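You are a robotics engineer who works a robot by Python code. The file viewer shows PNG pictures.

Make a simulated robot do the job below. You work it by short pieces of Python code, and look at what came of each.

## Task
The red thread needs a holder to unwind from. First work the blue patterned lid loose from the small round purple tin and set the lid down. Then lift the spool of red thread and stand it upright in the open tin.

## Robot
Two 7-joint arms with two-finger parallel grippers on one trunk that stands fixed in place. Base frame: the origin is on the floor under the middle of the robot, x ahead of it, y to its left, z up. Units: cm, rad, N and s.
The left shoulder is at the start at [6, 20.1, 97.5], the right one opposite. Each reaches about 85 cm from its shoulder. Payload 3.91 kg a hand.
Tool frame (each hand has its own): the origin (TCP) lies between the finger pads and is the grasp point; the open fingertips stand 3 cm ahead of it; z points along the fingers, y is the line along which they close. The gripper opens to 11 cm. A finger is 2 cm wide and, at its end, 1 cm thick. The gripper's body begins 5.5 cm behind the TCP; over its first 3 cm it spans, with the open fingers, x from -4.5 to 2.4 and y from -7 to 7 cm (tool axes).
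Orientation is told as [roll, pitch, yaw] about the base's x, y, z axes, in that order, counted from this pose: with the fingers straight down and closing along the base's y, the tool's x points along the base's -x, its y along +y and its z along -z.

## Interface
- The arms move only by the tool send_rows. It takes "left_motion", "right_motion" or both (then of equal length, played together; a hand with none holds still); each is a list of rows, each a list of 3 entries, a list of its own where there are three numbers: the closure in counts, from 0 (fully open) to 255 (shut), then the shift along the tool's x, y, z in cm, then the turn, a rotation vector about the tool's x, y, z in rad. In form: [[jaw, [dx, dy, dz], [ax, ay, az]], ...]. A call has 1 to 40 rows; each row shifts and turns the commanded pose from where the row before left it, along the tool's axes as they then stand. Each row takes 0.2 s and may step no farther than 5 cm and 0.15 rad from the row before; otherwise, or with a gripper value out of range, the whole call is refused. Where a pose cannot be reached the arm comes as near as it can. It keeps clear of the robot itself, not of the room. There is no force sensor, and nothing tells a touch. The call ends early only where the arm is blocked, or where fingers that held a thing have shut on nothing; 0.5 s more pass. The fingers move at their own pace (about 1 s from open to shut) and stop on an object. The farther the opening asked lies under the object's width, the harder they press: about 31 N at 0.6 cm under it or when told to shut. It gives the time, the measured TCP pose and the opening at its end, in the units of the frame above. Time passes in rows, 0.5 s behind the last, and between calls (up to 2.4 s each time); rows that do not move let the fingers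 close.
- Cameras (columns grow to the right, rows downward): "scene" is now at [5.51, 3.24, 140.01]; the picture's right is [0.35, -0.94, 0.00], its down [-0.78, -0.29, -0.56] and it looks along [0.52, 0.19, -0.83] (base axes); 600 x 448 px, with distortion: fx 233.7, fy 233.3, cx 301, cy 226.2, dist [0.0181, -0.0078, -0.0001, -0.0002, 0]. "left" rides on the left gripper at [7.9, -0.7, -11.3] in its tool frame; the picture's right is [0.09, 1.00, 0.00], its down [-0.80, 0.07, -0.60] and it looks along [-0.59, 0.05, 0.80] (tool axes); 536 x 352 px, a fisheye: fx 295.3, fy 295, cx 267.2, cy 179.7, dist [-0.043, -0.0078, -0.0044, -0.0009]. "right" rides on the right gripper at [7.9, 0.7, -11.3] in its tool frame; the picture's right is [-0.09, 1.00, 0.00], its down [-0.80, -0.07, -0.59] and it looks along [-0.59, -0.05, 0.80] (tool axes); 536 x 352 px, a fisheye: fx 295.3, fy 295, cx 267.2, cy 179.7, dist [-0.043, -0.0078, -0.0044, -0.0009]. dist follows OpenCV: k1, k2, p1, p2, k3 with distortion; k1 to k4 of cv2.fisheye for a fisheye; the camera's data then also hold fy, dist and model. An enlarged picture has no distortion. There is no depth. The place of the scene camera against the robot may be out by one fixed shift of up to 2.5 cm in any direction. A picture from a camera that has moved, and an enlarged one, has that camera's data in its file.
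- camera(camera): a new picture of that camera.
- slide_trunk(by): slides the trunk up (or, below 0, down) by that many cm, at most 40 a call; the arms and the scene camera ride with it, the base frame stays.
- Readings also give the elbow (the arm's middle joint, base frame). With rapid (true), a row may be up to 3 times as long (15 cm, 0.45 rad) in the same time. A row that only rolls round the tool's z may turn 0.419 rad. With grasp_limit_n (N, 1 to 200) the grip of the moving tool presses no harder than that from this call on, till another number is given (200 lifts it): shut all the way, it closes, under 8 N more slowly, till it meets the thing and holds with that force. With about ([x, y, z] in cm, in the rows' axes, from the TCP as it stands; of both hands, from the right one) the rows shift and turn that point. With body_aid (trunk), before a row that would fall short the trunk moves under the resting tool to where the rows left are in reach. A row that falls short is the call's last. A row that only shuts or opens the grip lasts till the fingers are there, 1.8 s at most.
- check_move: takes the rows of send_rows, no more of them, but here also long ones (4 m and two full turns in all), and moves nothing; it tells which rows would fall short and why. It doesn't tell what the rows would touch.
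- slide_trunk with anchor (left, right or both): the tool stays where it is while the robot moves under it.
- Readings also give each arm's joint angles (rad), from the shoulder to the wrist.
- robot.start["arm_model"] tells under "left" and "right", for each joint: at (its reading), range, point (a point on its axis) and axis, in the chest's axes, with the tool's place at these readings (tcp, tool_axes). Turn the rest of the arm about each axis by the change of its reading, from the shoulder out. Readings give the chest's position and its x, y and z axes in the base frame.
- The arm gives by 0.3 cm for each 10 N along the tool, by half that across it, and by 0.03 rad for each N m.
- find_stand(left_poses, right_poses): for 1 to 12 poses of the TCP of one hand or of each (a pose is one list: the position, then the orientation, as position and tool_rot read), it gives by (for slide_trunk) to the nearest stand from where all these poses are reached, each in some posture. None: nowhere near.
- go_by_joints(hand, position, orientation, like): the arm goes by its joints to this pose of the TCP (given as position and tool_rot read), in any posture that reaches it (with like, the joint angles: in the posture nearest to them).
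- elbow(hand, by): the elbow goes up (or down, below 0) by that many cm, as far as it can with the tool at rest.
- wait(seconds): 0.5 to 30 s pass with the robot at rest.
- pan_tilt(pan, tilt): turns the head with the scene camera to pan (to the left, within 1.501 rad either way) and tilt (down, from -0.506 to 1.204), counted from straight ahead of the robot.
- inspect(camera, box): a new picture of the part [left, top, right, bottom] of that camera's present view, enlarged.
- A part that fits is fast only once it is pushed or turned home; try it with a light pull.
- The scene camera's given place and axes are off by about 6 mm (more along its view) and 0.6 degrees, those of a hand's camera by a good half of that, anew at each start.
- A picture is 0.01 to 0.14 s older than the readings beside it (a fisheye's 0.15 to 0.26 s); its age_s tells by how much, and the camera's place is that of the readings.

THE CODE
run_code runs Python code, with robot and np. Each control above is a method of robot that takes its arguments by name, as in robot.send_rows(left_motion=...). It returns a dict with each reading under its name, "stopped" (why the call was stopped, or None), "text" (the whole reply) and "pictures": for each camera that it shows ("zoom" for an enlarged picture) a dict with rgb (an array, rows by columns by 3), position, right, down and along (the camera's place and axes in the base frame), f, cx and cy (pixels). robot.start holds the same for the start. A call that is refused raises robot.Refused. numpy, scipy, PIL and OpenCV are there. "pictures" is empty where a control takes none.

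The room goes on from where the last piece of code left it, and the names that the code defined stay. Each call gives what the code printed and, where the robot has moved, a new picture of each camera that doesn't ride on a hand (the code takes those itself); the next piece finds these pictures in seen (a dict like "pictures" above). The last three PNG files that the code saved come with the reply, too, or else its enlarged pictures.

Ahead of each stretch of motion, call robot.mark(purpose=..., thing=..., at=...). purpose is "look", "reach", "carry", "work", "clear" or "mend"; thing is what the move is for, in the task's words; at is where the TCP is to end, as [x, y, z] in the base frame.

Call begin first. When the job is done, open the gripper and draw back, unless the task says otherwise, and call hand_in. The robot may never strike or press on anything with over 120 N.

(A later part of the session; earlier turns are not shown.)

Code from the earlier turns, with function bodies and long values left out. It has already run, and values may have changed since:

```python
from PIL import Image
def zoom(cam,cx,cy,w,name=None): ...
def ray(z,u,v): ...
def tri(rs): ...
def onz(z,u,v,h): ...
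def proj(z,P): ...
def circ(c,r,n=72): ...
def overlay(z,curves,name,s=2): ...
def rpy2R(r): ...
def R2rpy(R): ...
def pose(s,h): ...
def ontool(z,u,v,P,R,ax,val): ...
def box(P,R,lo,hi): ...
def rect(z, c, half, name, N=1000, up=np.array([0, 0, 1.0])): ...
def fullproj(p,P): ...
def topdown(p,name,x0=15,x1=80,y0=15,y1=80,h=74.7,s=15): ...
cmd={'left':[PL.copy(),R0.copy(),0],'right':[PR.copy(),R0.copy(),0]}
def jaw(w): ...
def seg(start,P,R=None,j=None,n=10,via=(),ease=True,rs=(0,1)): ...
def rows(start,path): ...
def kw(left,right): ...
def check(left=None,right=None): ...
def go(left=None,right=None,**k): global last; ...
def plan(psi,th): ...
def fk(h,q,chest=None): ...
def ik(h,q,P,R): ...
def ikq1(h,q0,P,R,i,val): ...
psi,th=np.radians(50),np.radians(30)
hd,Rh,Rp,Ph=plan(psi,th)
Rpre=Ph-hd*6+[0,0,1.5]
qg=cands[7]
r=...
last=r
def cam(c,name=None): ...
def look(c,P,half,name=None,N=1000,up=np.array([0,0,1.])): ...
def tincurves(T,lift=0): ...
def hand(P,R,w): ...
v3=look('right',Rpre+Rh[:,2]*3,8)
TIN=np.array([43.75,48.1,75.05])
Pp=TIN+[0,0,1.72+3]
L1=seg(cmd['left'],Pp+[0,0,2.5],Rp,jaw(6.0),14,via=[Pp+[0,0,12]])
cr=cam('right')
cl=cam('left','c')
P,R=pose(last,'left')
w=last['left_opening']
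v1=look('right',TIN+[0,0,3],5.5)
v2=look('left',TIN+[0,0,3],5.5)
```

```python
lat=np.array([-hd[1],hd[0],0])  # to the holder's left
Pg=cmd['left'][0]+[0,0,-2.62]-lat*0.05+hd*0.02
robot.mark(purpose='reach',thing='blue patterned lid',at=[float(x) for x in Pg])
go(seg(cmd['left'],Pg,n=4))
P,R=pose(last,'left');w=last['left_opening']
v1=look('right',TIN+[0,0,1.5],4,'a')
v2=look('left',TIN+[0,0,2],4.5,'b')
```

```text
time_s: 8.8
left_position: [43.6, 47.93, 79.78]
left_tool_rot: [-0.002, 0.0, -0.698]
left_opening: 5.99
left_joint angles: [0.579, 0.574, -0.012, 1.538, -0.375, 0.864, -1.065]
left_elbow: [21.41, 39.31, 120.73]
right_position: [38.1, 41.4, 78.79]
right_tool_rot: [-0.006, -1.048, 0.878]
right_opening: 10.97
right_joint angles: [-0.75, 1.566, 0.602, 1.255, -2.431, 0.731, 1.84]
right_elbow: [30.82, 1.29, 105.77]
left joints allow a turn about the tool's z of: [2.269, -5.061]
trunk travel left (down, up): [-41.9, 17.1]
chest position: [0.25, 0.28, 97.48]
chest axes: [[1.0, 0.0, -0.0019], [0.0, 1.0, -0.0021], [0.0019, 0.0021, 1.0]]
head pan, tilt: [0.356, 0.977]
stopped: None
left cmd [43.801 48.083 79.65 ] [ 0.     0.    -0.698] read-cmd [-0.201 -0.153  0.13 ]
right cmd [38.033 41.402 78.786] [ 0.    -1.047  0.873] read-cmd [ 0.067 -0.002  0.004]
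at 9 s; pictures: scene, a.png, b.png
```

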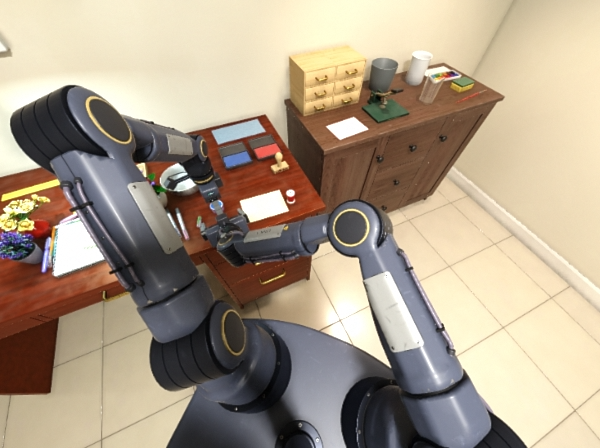

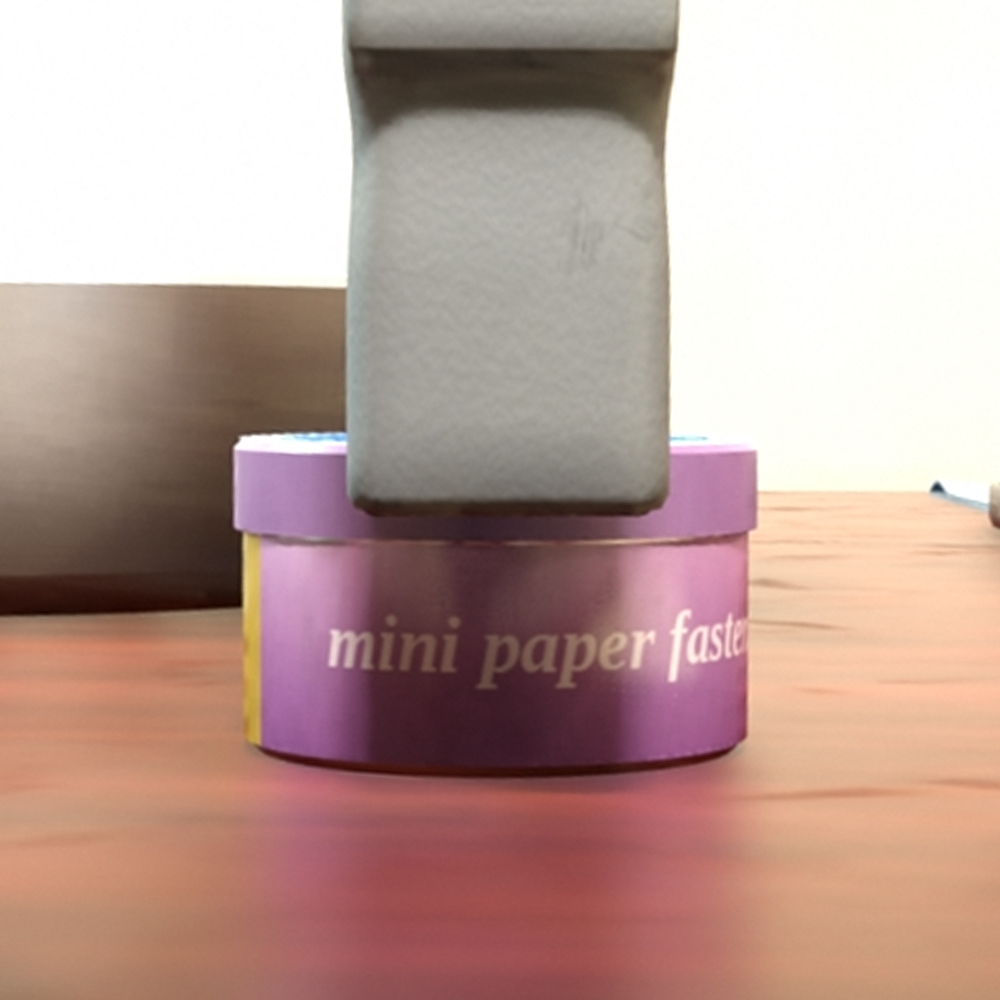

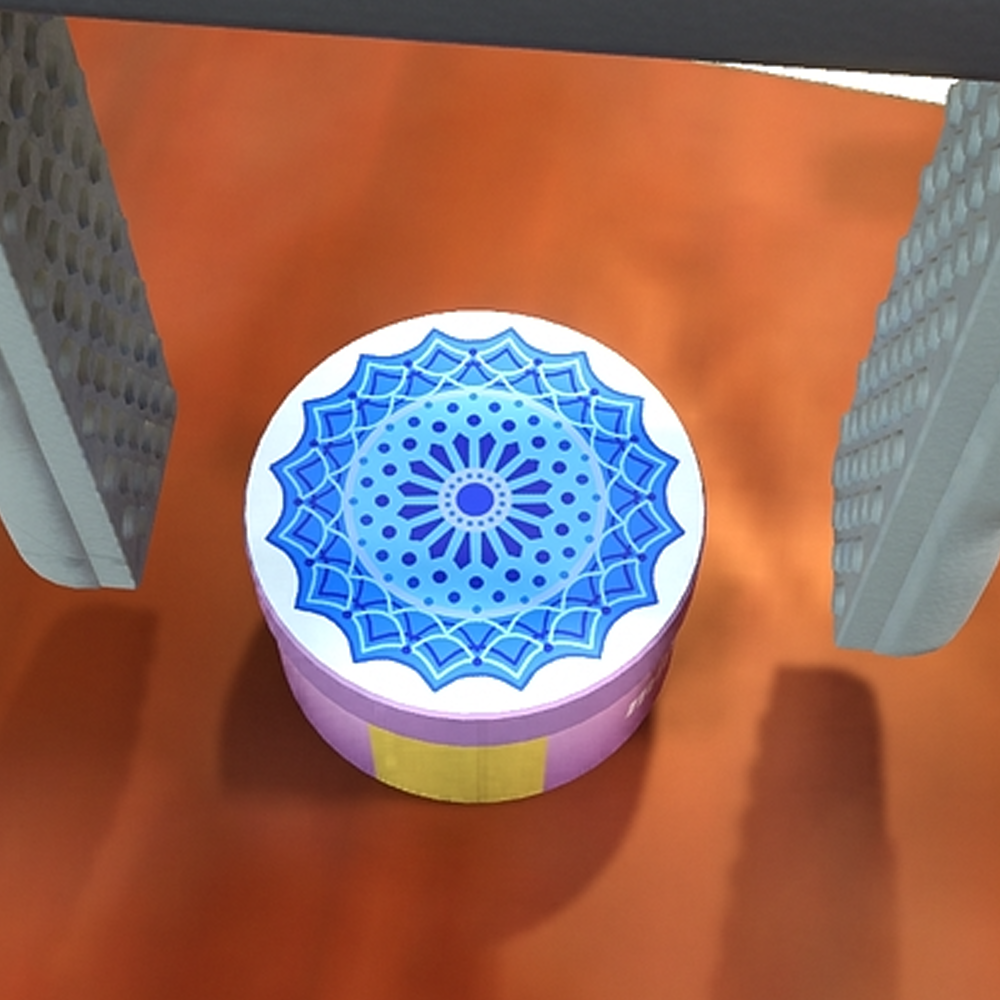

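```python
Pg=cmd['left'][0]+[0,0,-0.12]+hd*0.12+lat*0.03
robot.mark(purpose='reach',thing='blue patterned lid',at=[float(x) for x in Pg])
go([[Pg,Rp,jaw(5.0)],[Pg,Rp,255]],grasp_limit_n=20)
v1=look('right',TIN+[0,0,1.5],4,'a')
v2=look('left',TIN+[0,0,2],4.5,'b')
```

```text
time_s: 9.9
left_position: [43.83, 48.19, 79.74]
left_tool_rot: [-0.003, -0.001, -0.697]
left_opening: 4.11
left_joint angles: [0.581, 0.581, -0.01, 1.527, -0.372, 0.869, -1.07]
left_elbow: [21.28, 39.38, 120.52]
right_position: [38.09, 41.4, 78.79]
right_tool_rot: [-0.006, -1.048, 0.878]
right_opening: 10.97
right_joint angles: [-0.75, 1.566, 0.602, 1.255, -2.431, 0.731, 1.84]
right_elbow: [30.82, 1.29, 105.77]
left joints allow a turn about the tool's z of: [2.269, -5.061]
trunk travel left (down, up): [-41.9, 17.1]
chest position: [0.25, 0.28, 97.49]
chest axes: [[1.0, 0.0, -0.0018], [0.0, 1.0, -0.002], [0.0018, 0.002, 1.0]]
head pan, tilt: [0.356, 0.977]
stopped: None
left cmd [43.855 48.194 79.53 ] [ 0.     0.    -0.698] read-cmd [-0.025 -0.004  0.21 ]
right cmd [38.033 41.402 78.786] [ 0.    -1.047  0.873] read-cmd [ 0.057 -0.002  0.004]
at 10 s; pictures: scene, a.png, b.png
```

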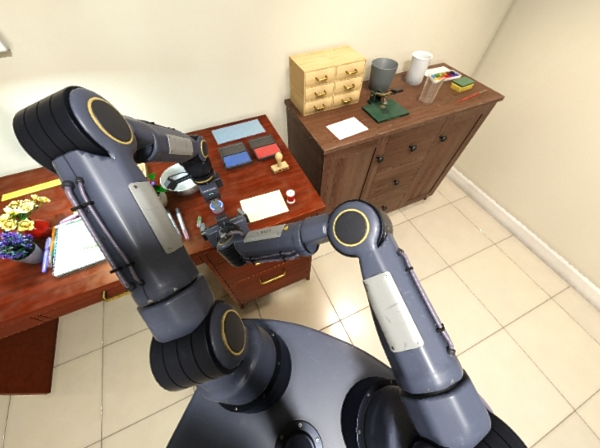

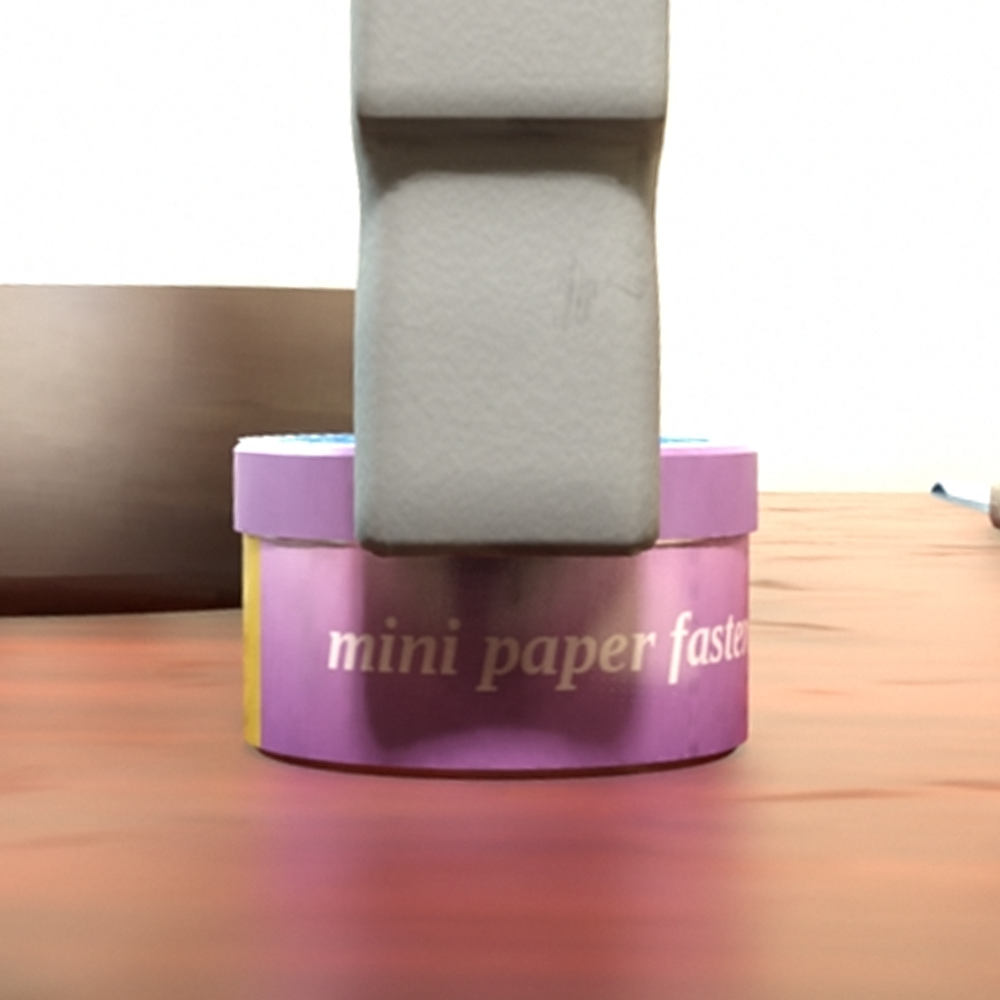

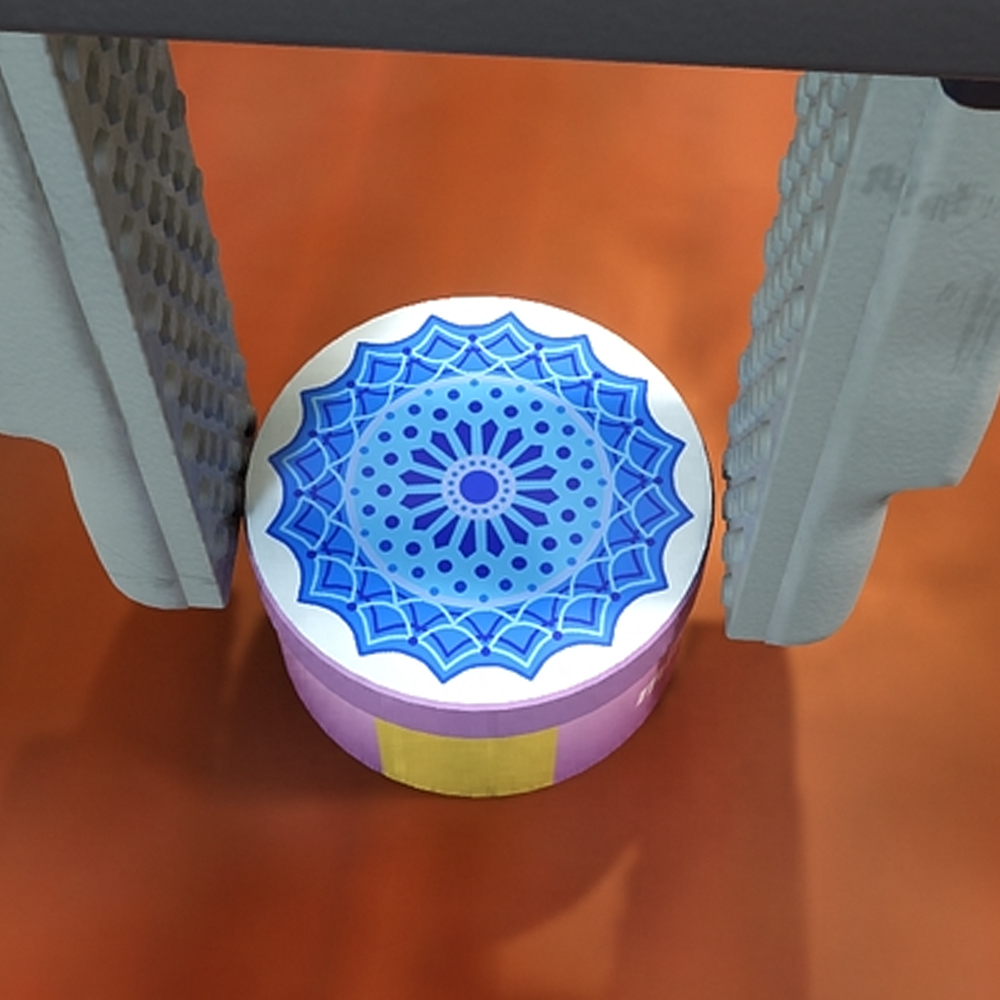

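```python
Plift=cmd['left'][0]+[0,0,0.9]
robot.mark(purpose='work',thing='blue patterned lid',at=[float(x) for x in Plift])
go(seg(cmd['left'],Plift,n=3))
v1=look('right',TIN+[0,0,1.5],4,'a')
v2=look('left',TIN+[0,0,2],4.5,'b')
```

```text
time_s: 10.8
left_position: [43.74, 48.11, 80.55]
left_tool_rot: [0.0, -0.006, -0.698]
left_opening: 4.13
left_joint angles: [0.578, 0.56, -0.009, 1.534, -0.37, 0.88, -1.07]
left_elbow: [21.17, 39.26, 121.08]
right_position: [38.09, 41.4, 78.79]
right_tool_rot: [-0.006, -1.048, 0.878]
right_opening: 10.97
right_joint angles: [-0.75, 1.566, 0.602, 1.255, -2.431, 0.731, 1.84]
right_elbow: [30.82, 1.29, 105.77]
left joints allow a turn about the tool's z of: [2.269, -5.061]
trunk travel left (down, up): [-41.9, 17.1]
chest position: [0.25, 0.28, 97.48]
chest axes: [[1.0, 0.0, -0.0018], [0.0, 1.0, -0.002], [0.0018, 0.002, 1.0]]
head pan, tilt: [0.356, 0.977]
stopped: None
left cmd [43.855 48.194 80.43 ] [ 0.     0.    -0.698] read-cmd [-0.115 -0.084  0.12 ]
right cmd [38.033 41.402 78.786] [ 0.    -1.047  0.873] read-cmd [ 0.057 -0.002  0.004]
at 11 s; pictures: scene, a.png, b.png
```

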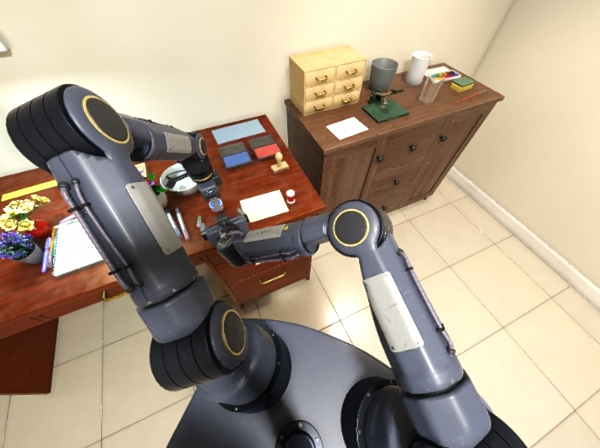

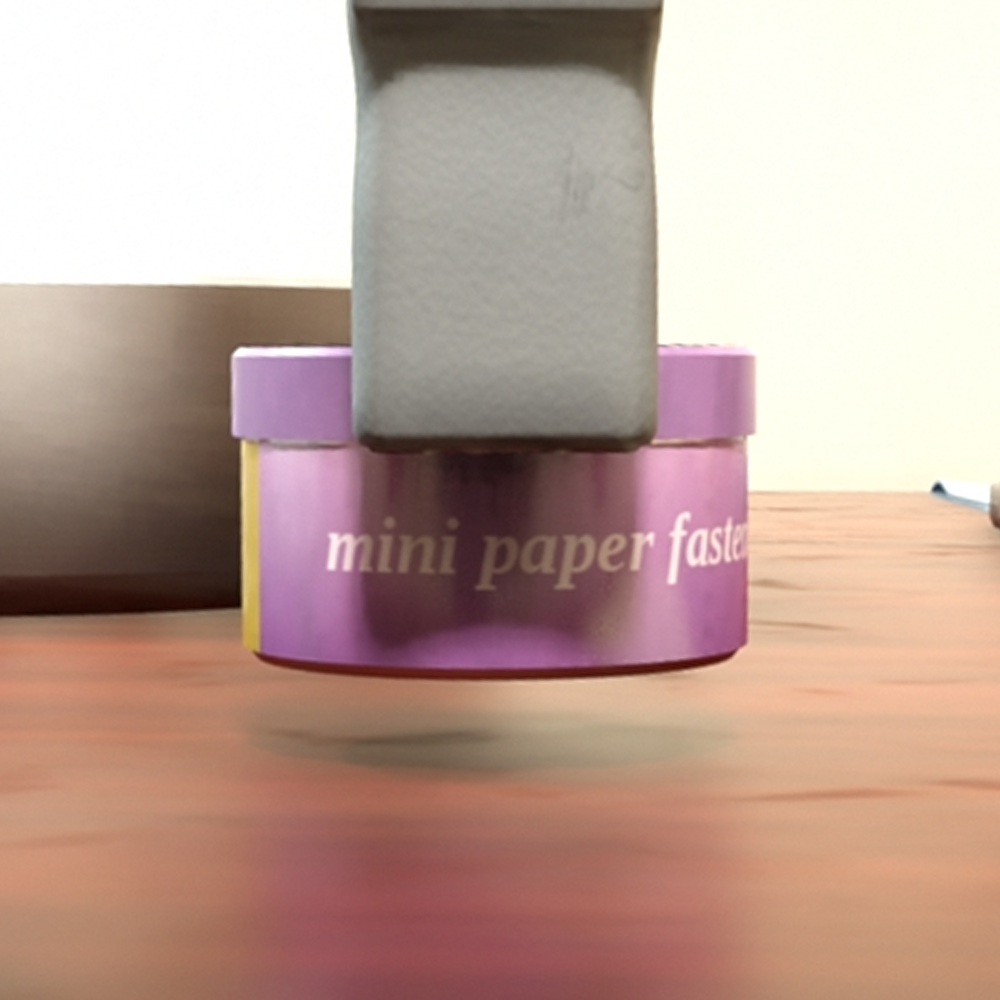

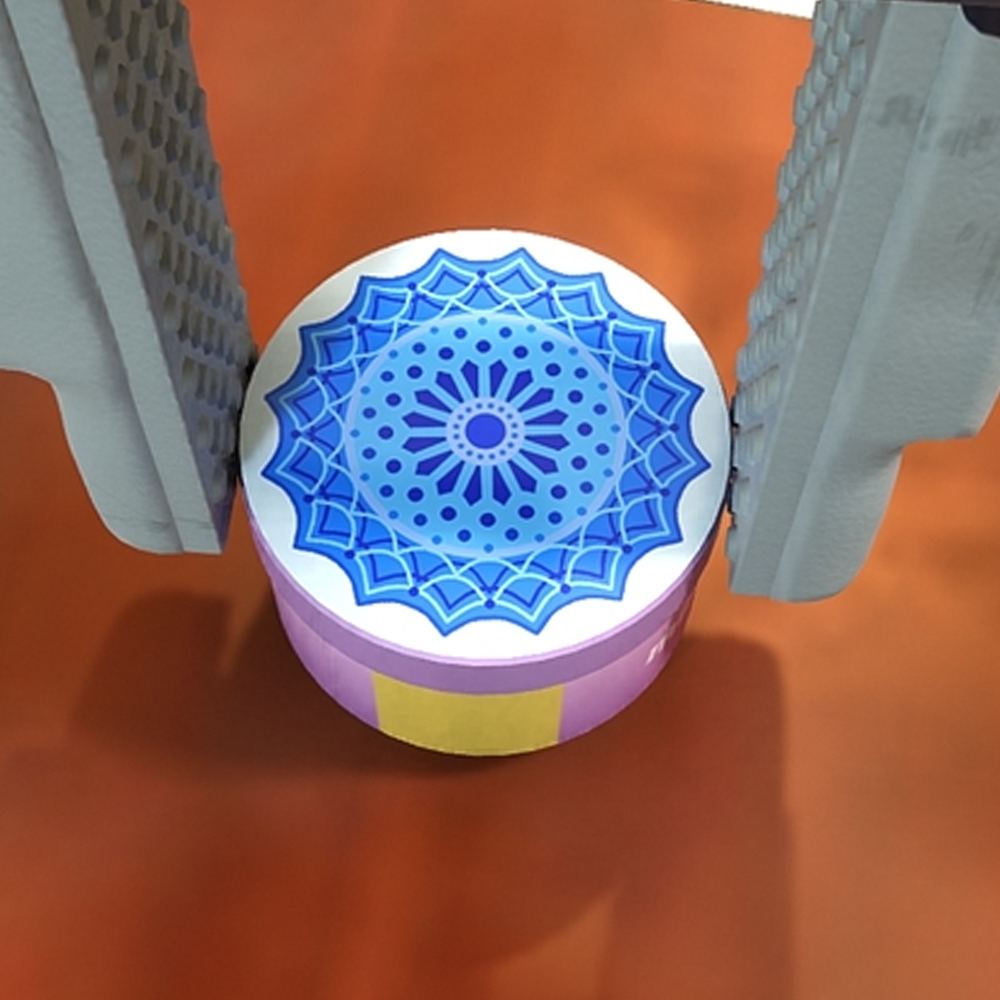

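```python
C=np.array([43.78,48.17,0])
F=C+hd*0.25+[0,0,76.97]
Ph=F-Rh@np.array([-1,0,3]);print(Ph,Ph-cmd['right'][0])
robot.mark(purpose='reach',thing='small round purple tin',at=[float(x) for x in Ph])
R2=seg(cmd['right'],Ph,Rh,jaw(5.6),9,via=[Ph-hd*2+[0,0,1.2]])
r=check(None,R2)
if r.get('every row is in reach'):
    go(None,R2)
    v1=look('right',TIN+[0,0,1.5],4.5,'a')
    v2=look('left',TIN+[0,0,2],4.5,'b')
    cl=cam('left','c')
```

```text
[41.949 45.988 77.604] [ 3.917  4.586 -1.182]
every row is in reach
at 11 s; pictures: scene
```

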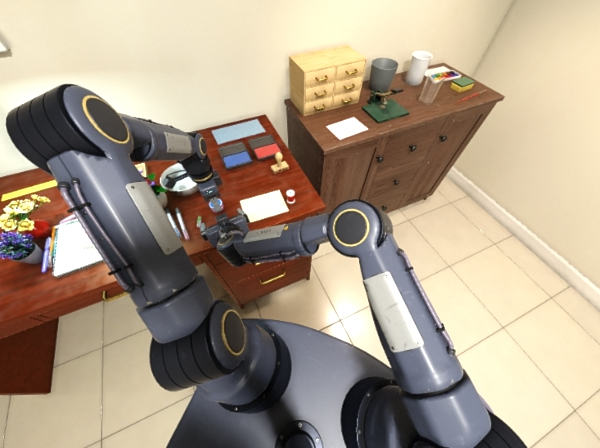

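```python
go(None,R2)
v1=look('right',TIN+[0,0,1.5],4.5,'a')
v2=look('left',TIN+[0,0,2],4.5,'b')
cl=cam('left','c')
```

```text
time_s: 12.9
left_position: [43.73, 48.24, 80.67]
left_tool_rot: [0.0, -0.006, -0.698]
left_opening: 4.13
left_joint angles: [0.578, 0.559, -0.009, 1.532, -0.368, 0.881, -1.072]
left_elbow: [21.05, 38.98, 121.13]
right_position: [41.99, 46.06, 77.51]
right_tool_rot: [-0.004, -1.042, 0.879]
right_opening: 5.62
right_joint angles: [-0.822, 1.693, 0.579, 0.901, -2.251, 0.562, 1.621]
right_elbow: [28.79, 4.55, 102.21]
right joints allow a turn about the tool's z of: [1.92, -4.538]
trunk travel left (down, up): [-41.9, 17.1]
chest position: [0.25, 0.3, 97.48]
chest axes: [[1.0, 0.0, -0.0019], [0.0, 1.0, -0.0022], [0.0019, 0.0022, 1.0]]
head pan, tilt: [0.356, 0.977]
stopped: None
left cmd [43.855 48.194 80.43 ] [ 0.     0.    -0.698] read-cmd [-0.125  0.046  0.24 ]
right cmd [41.949 45.988 77.604] [-0.    -1.047  0.873] read-cmd [ 0.041  0.072 -0.094]
at 13 s; pictures: scene, a.png, b.png, c.png
```

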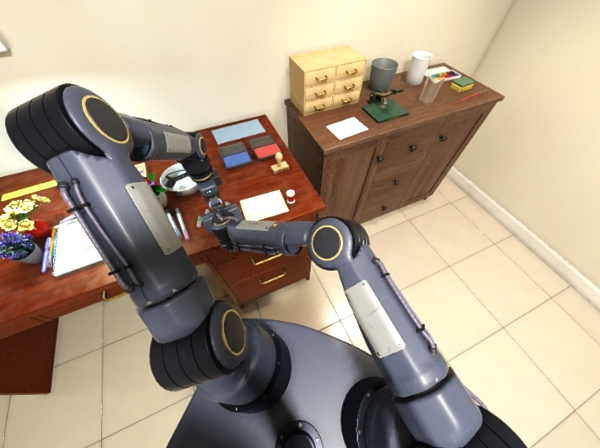

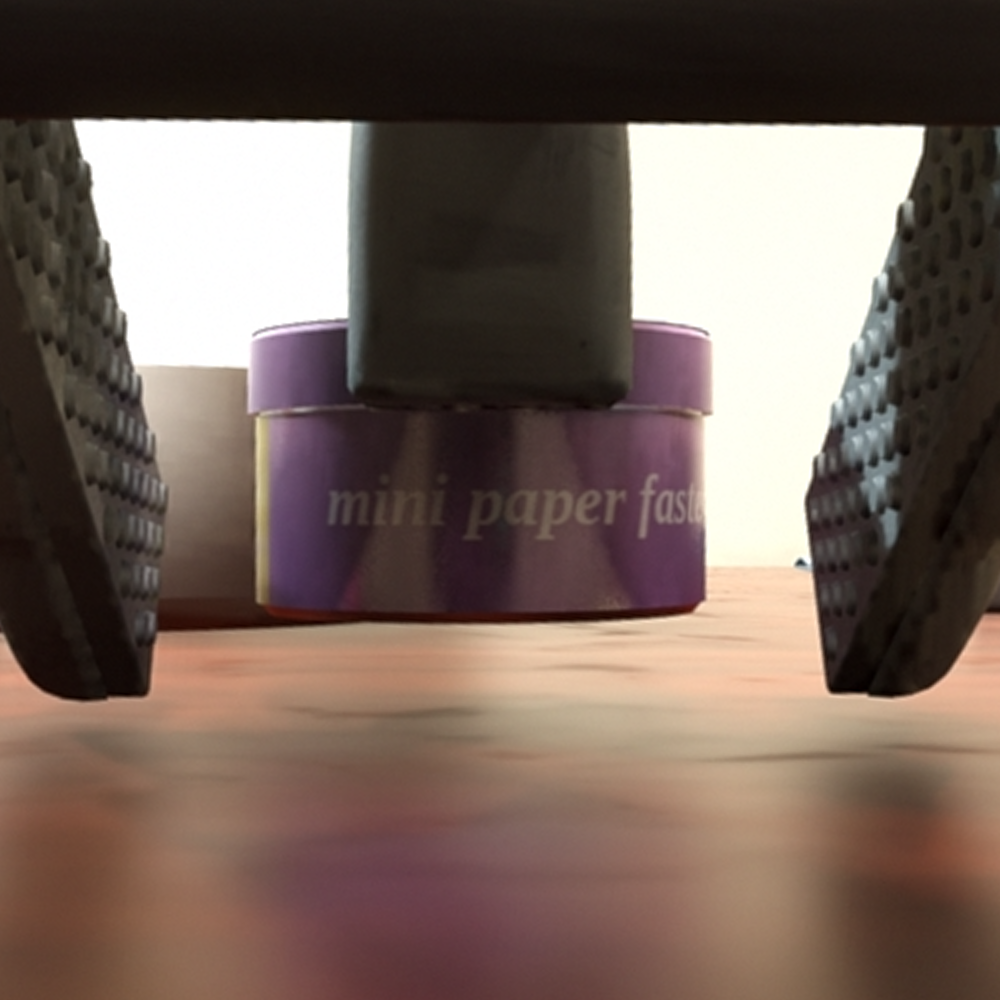

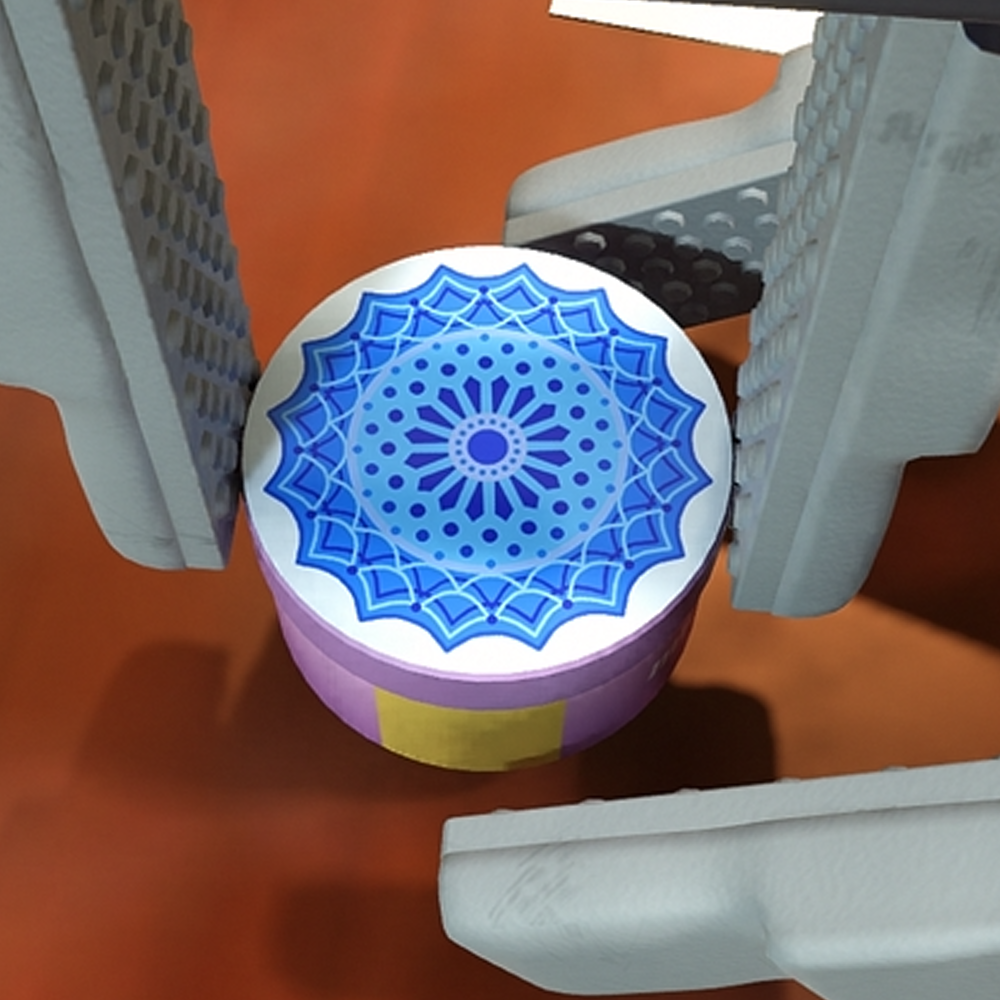

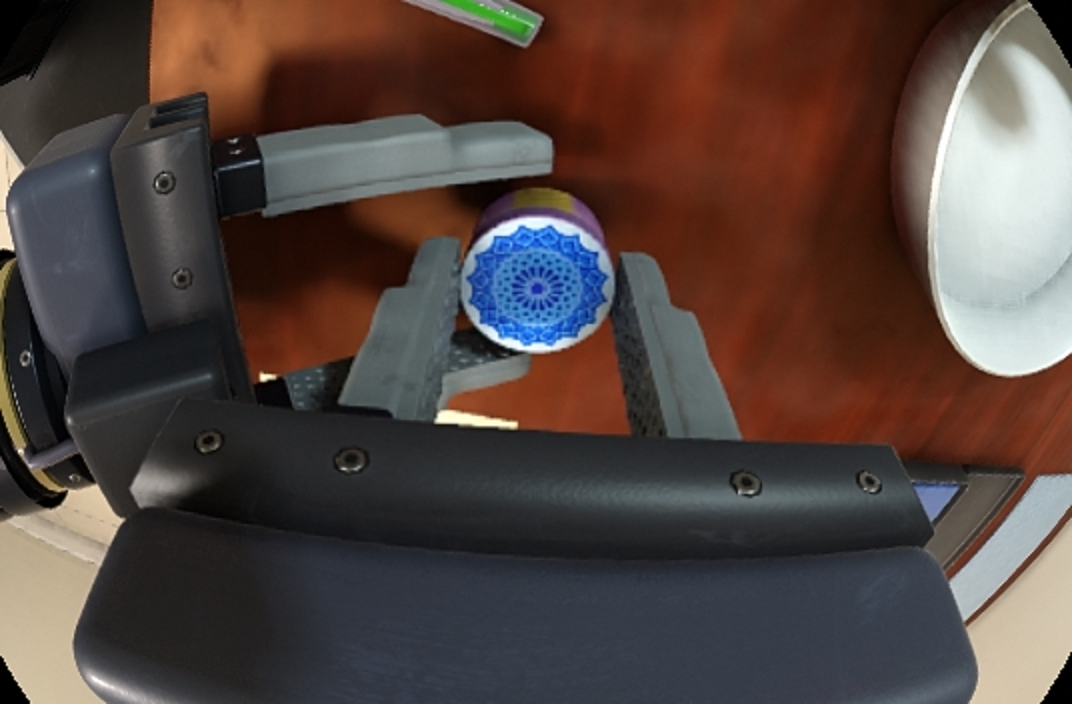

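```python
lc=onz(v2,488,449,78.2);fn=onz(v2,447,818,76.8);ff=onz(v2,503,243,76.8)
print(lc,[( (f-lc)@hd,(f-lc)@lat) for f in(fn,ff)])
P,R=pose(last,'right');Fm=P+R@[-1,0,3];print(Fm,(Fm-np.array(last['left_position']))@hd,(Fm-lc)@hd)
```

```text
[43.702 48.258 78.2  ] [(np.float64(0.11347730308193717), np.float64(2.7807814867004663)), (np.float64(0.13029968232631245), np.float64(-3.1483676917476466))]
[43.973 48.436 76.86 ] 0.30630513320943165 0.3107399151686277
at 13 s; pictures: none, as the robot has not moved
```

```python
Ph=cmd['right'][0]+hd*0.2+lat*0.07+[0,0,0.04]
robot.mark(purpose='reach',thing='small round purple tin',at=[float(x) for x in Ph])
go(None,[[Ph,Rh,jaw(4.9)],[Ph,Rh,255],[Ph,Rh,255]],grasp_limit_n=28)
v1=look('right',TIN+[0,0,1.5],4.5,'a')
v2=look('left',TIN+[0,0,2],4.5,'b')
```

```text
time_s: 14.4
left_position: [43.81, 48.09, 80.73]
left_tool_rot: [0.0, -0.004, -0.698]
left_opening: 4.13
left_joint angles: [0.578, 0.559, -0.009, 1.532, -0.37, 0.883, -1.072]
left_elbow: [21.05, 38.98, 121.13]
right_position: [42.19, 46.19, 77.53]
right_tool_rot: [0.009, -1.044, 0.867]
right_opening: 3.82
right_joint angles: [-0.826, 1.7, 0.579, 0.883, -2.241, 0.559, 1.613]
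right_elbow: [28.78, 4.41, 102.0]
right joints allow a turn about the tool's z of: [1.92, -4.538]
trunk travel left (down, up): [-41.9, 17.1]
chest position: [0.25, 0.29, 97.48]
chest axes: [[1.0, 0.0, -0.0019], [0.0, 1.0, -0.0022], [0.0019, 0.0022, 1.0]]
head pan, tilt: [0.356, 0.977]
stopped: None
left cmd [43.855 48.194 80.43 ] [ 0.     0.    -0.698] read-cmd [-0.045 -0.104  0.3  ]
right cmd [42.024 46.186 77.644] [ 0.    -1.047  0.873] read-cmd [ 0.166  0.004 -0.114]
at 14 s; pictures: scene, a.png, b.png
```

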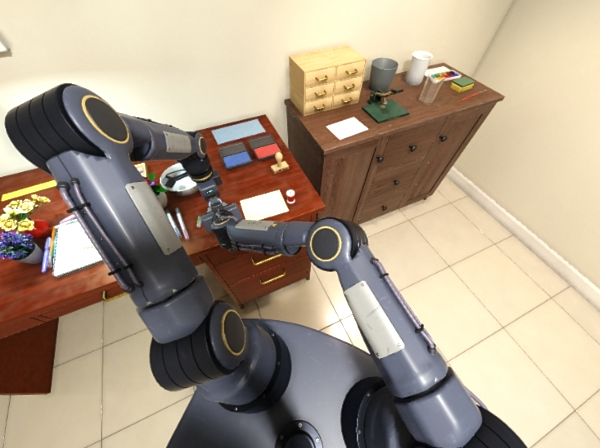

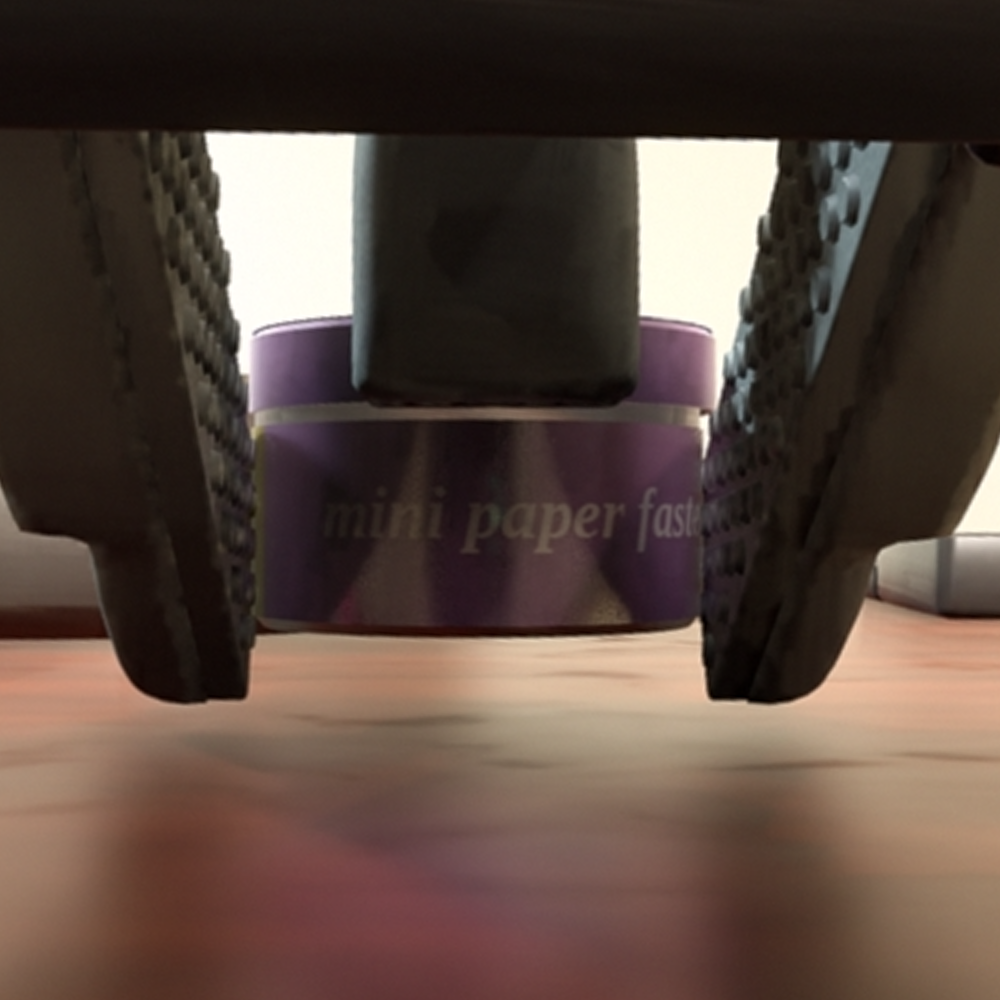

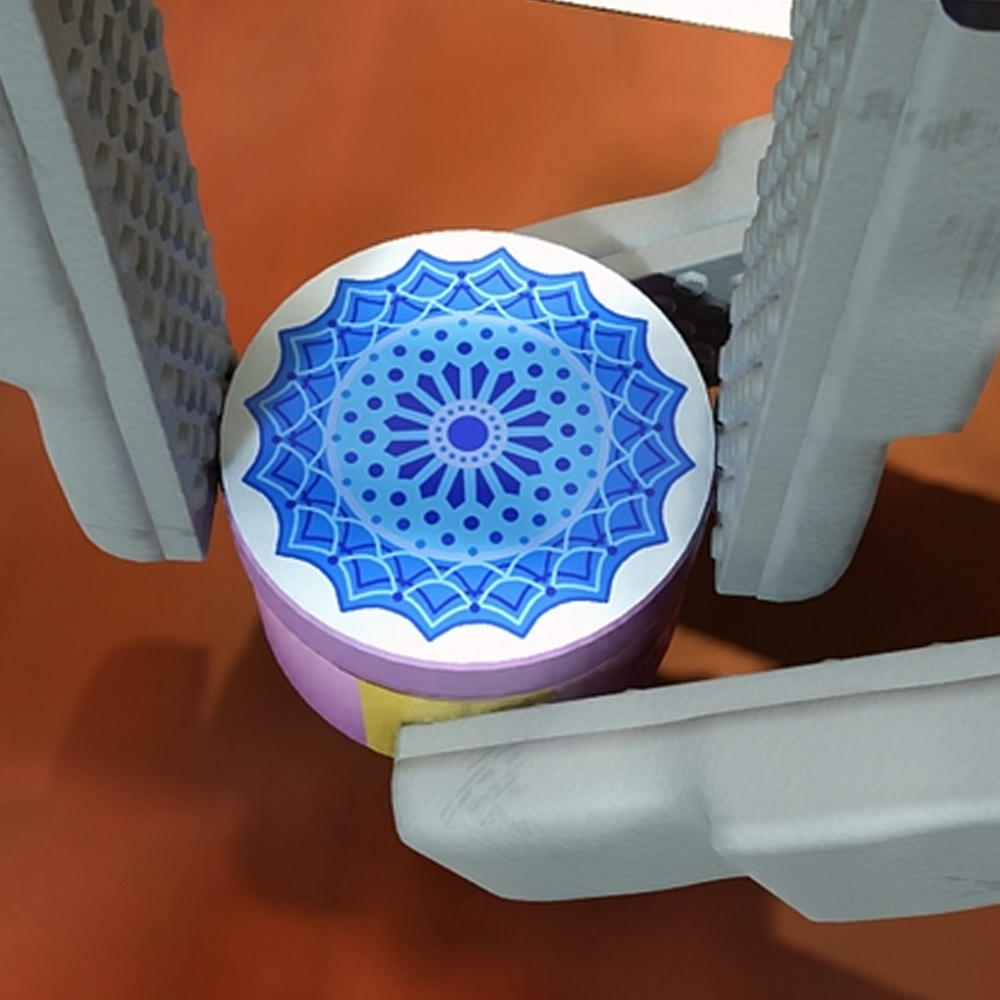

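```python
P0=cmd['left'][0].copy()
zs_=[0.08,0.18,0.3,0.45,0.6,0.8,1.05,1.4,1.8]
tw=[0.04,0.08,0.04,-0.02,-0.06,-0.03,0,0,0]
Lw=[[P0+[0,0,z],rpy2R([0,0,psi-np.pi/2+a]),255] for z,a in zip(zs_,tw)]
robot.mark(purpose='work',thing='blue patterned lid',at=[float(x) for x in Lw[-1][0]])
go(Lw)
v1=look('right',TIN+[0,0,2],4.5,'a')
v2=look('left',TIN+[0,0,2.5],4.5,'b')
```

```text
time_s: 16.7
left_position: [43.83, 48.21, 82.36]
left_tool_rot: [-0.004, 0.002, -0.699]
left_opening: 4.13
left_joint angles: [0.567, 0.532, -0.007, 1.517, -0.367, 0.932, -1.073]
left_elbow: [20.51, 38.72, 121.54]
right_position: [42.18, 46.21, 77.58]
right_tool_rot: [0.006, -1.045, 0.867]
right_opening: 3.82
right_joint angles: [-0.826, 1.698, 0.579, 0.885, -2.243, 0.557, 1.616]
right_elbow: [28.78, 4.41, 102.0]
left joints allow a turn about the tool's z of: [2.269, -5.061]
trunk travel left (down, up): [-41.9, 17.1]
chest position: [0.25, 0.29, 97.48]
chest axes: [[1.0, 0.0, -0.0019], [0.0, 1.0, -0.0022], [0.0019, 0.0022, 1.0]]
head pan, tilt: [0.356, 0.977]
stopped: None
left cmd [43.855 48.194 82.23 ] [ 0.     0.    -0.698] read-cmd [-0.025  0.016  0.13 ]
right cmd [42.024 46.186 77.644] [ 0.    -1.047  0.873] read-cmd [ 0.156  0.024 -0.064]
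at 17 s; pictures: scene, a.png, b.png
```

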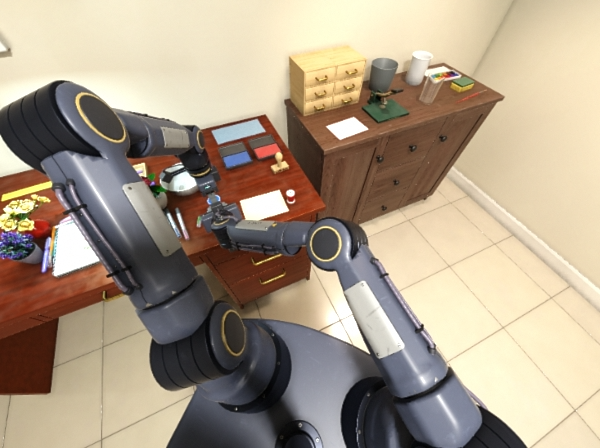

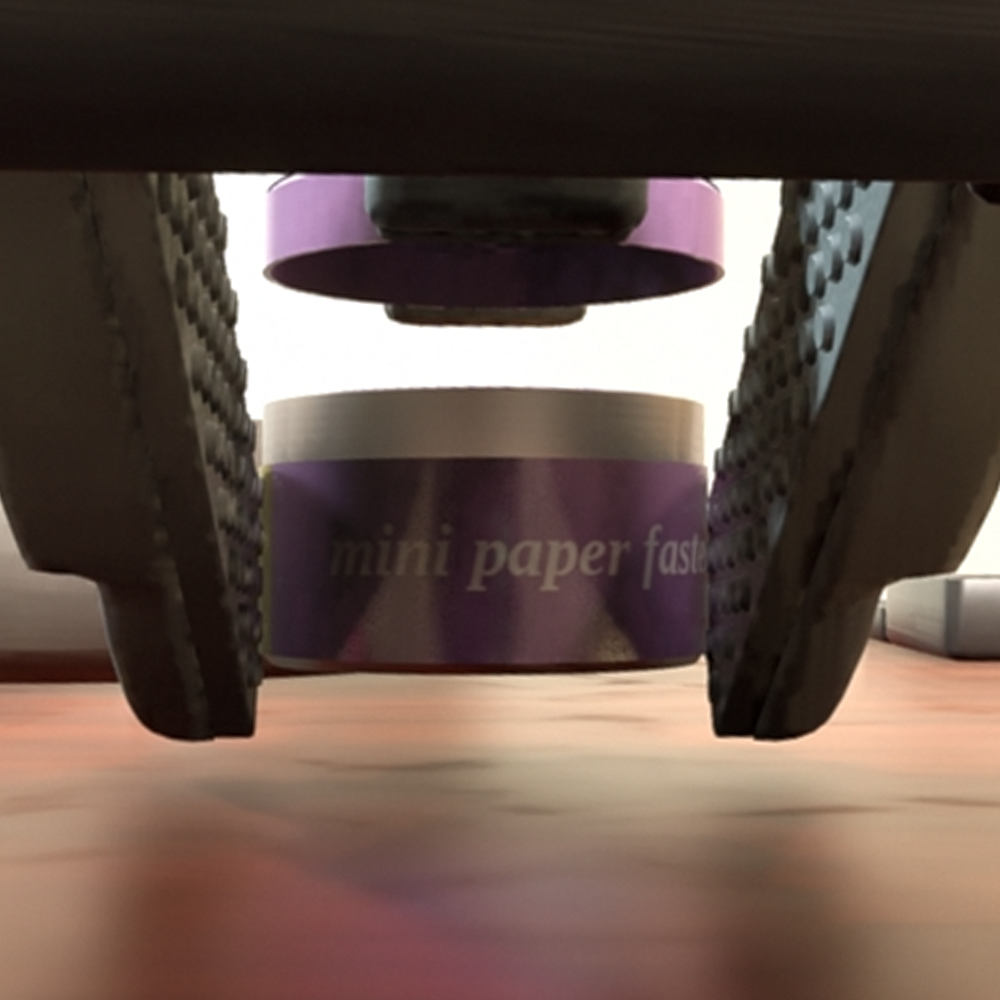

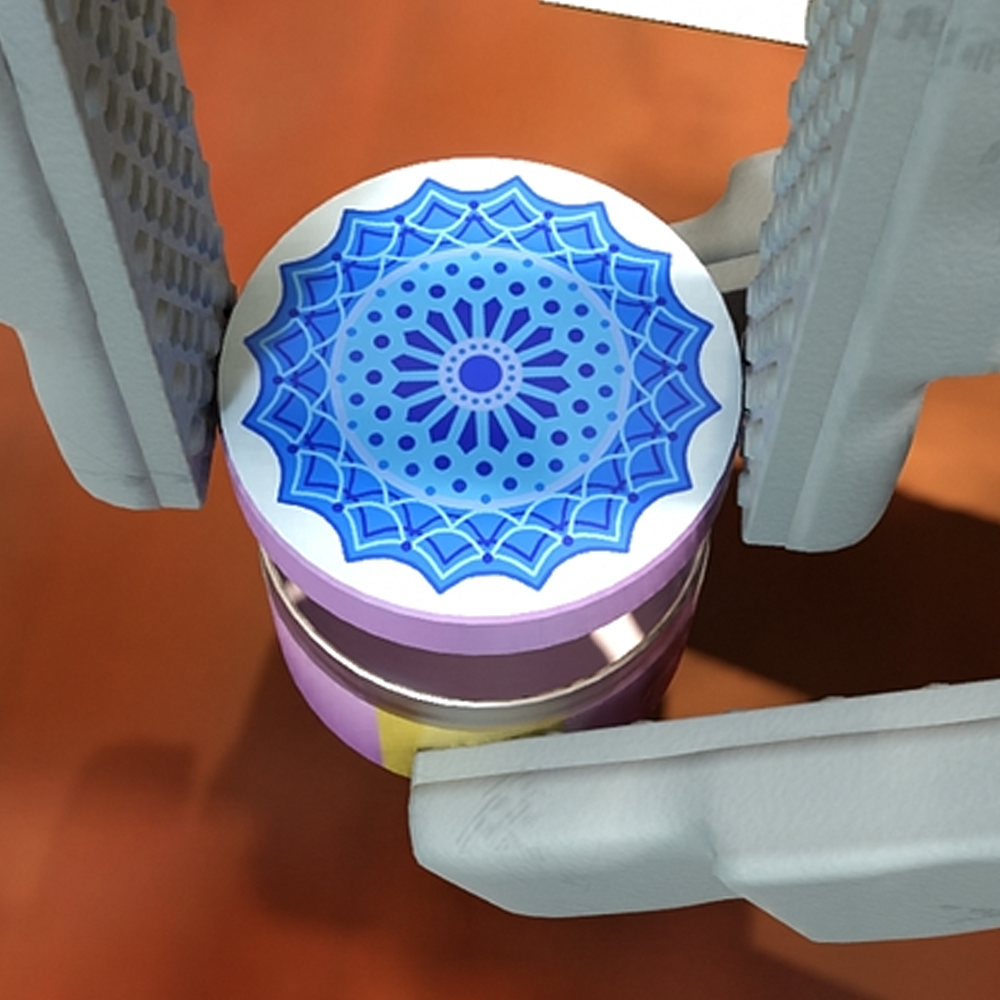

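```python
Plid=np.array([53.0,50.0,77.97])
L=seg(cmd['left'],Plid,n=12,via=[np.array([44.3,48.7,86]),np.array([53,50,85.5])])
P0,Ra,_=cmd['right'];Lc=P0+Ra@np.array([1,0,3]);print('L corner cmd',Lc)
Rr=[[P0,Ra,255]]*5
for i in range(1,8):
    t=0.5-0.5*np.cos(np.pi*i/7)
    Rt=rpy2R([0,-(np.pi/2-th-np.radians(12)*t),psi])
    Rr.append([Lc+[0,0,-0.14*t]-Rt@np.array([1,0,3]),Rt,255])
r=check(L,Rr)
if 'every row is in reach' in r['text']:
    robot.mark(purpose='carry',thing='blue patterned lid',at=[float(x) for x in Plid])
    go(L,Rr)
    v1=look('right',TIN+[0,0,1],4.5,'a')
    v2=look('left',[53,50,75.5],4.5,'b')
    v3=look('scene',[48,49,76],10,'c')
```

```text
L corner cmd [43.373 47.794 75.278]
every row is in reach
time_s: 19.5
left_position: [53.09, 50.06, 77.91]
left_tool_rot: [0.0, 0.0, -0.699]
left_opening: 4.13
left_joint angles: [0.532, 0.84, 0.003, 1.101, -0.353, 1.044, -1.073]
left_elbow: [27.92, 39.79, 114.47]
right_position: [42.49, 46.56, 77.81]
right_tool_rot: [-0.001, -0.835, 0.872]
right_opening: 3.82
right_joint angles: [-0.85, 1.733, 0.707, 0.688, -1.705, 0.637, 0.991]
right_elbow: [27.95, 5.43, 101.01]
left joints allow a turn about the tool's z of: [2.094, -4.712]
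right joints allow a turn about the tool's z of: [2.094, -4.014]
trunk travel left (down, up): [-41.9, 17.1]
chest position: [0.26, 0.2, 97.54]
chest axes: [[1.0, 0.0, -0.0021], [0.0, 1.0, -0.0022], [0.0021, 0.0022, 1.0]]
head pan, tilt: [0.356, 0.977]
stopped: None
left cmd [53.   50.   77.97] [ 0.     0.    -0.698] read-cmd [ 0.09  0.06 -0.06]
right cmd [42.37  46.598 77.888] [ 0.    -0.838  0.873] read-cmd [ 0.12  -0.038 -0.078]
at 20 s; pictures: scene, a.png, b.png, c.png
```

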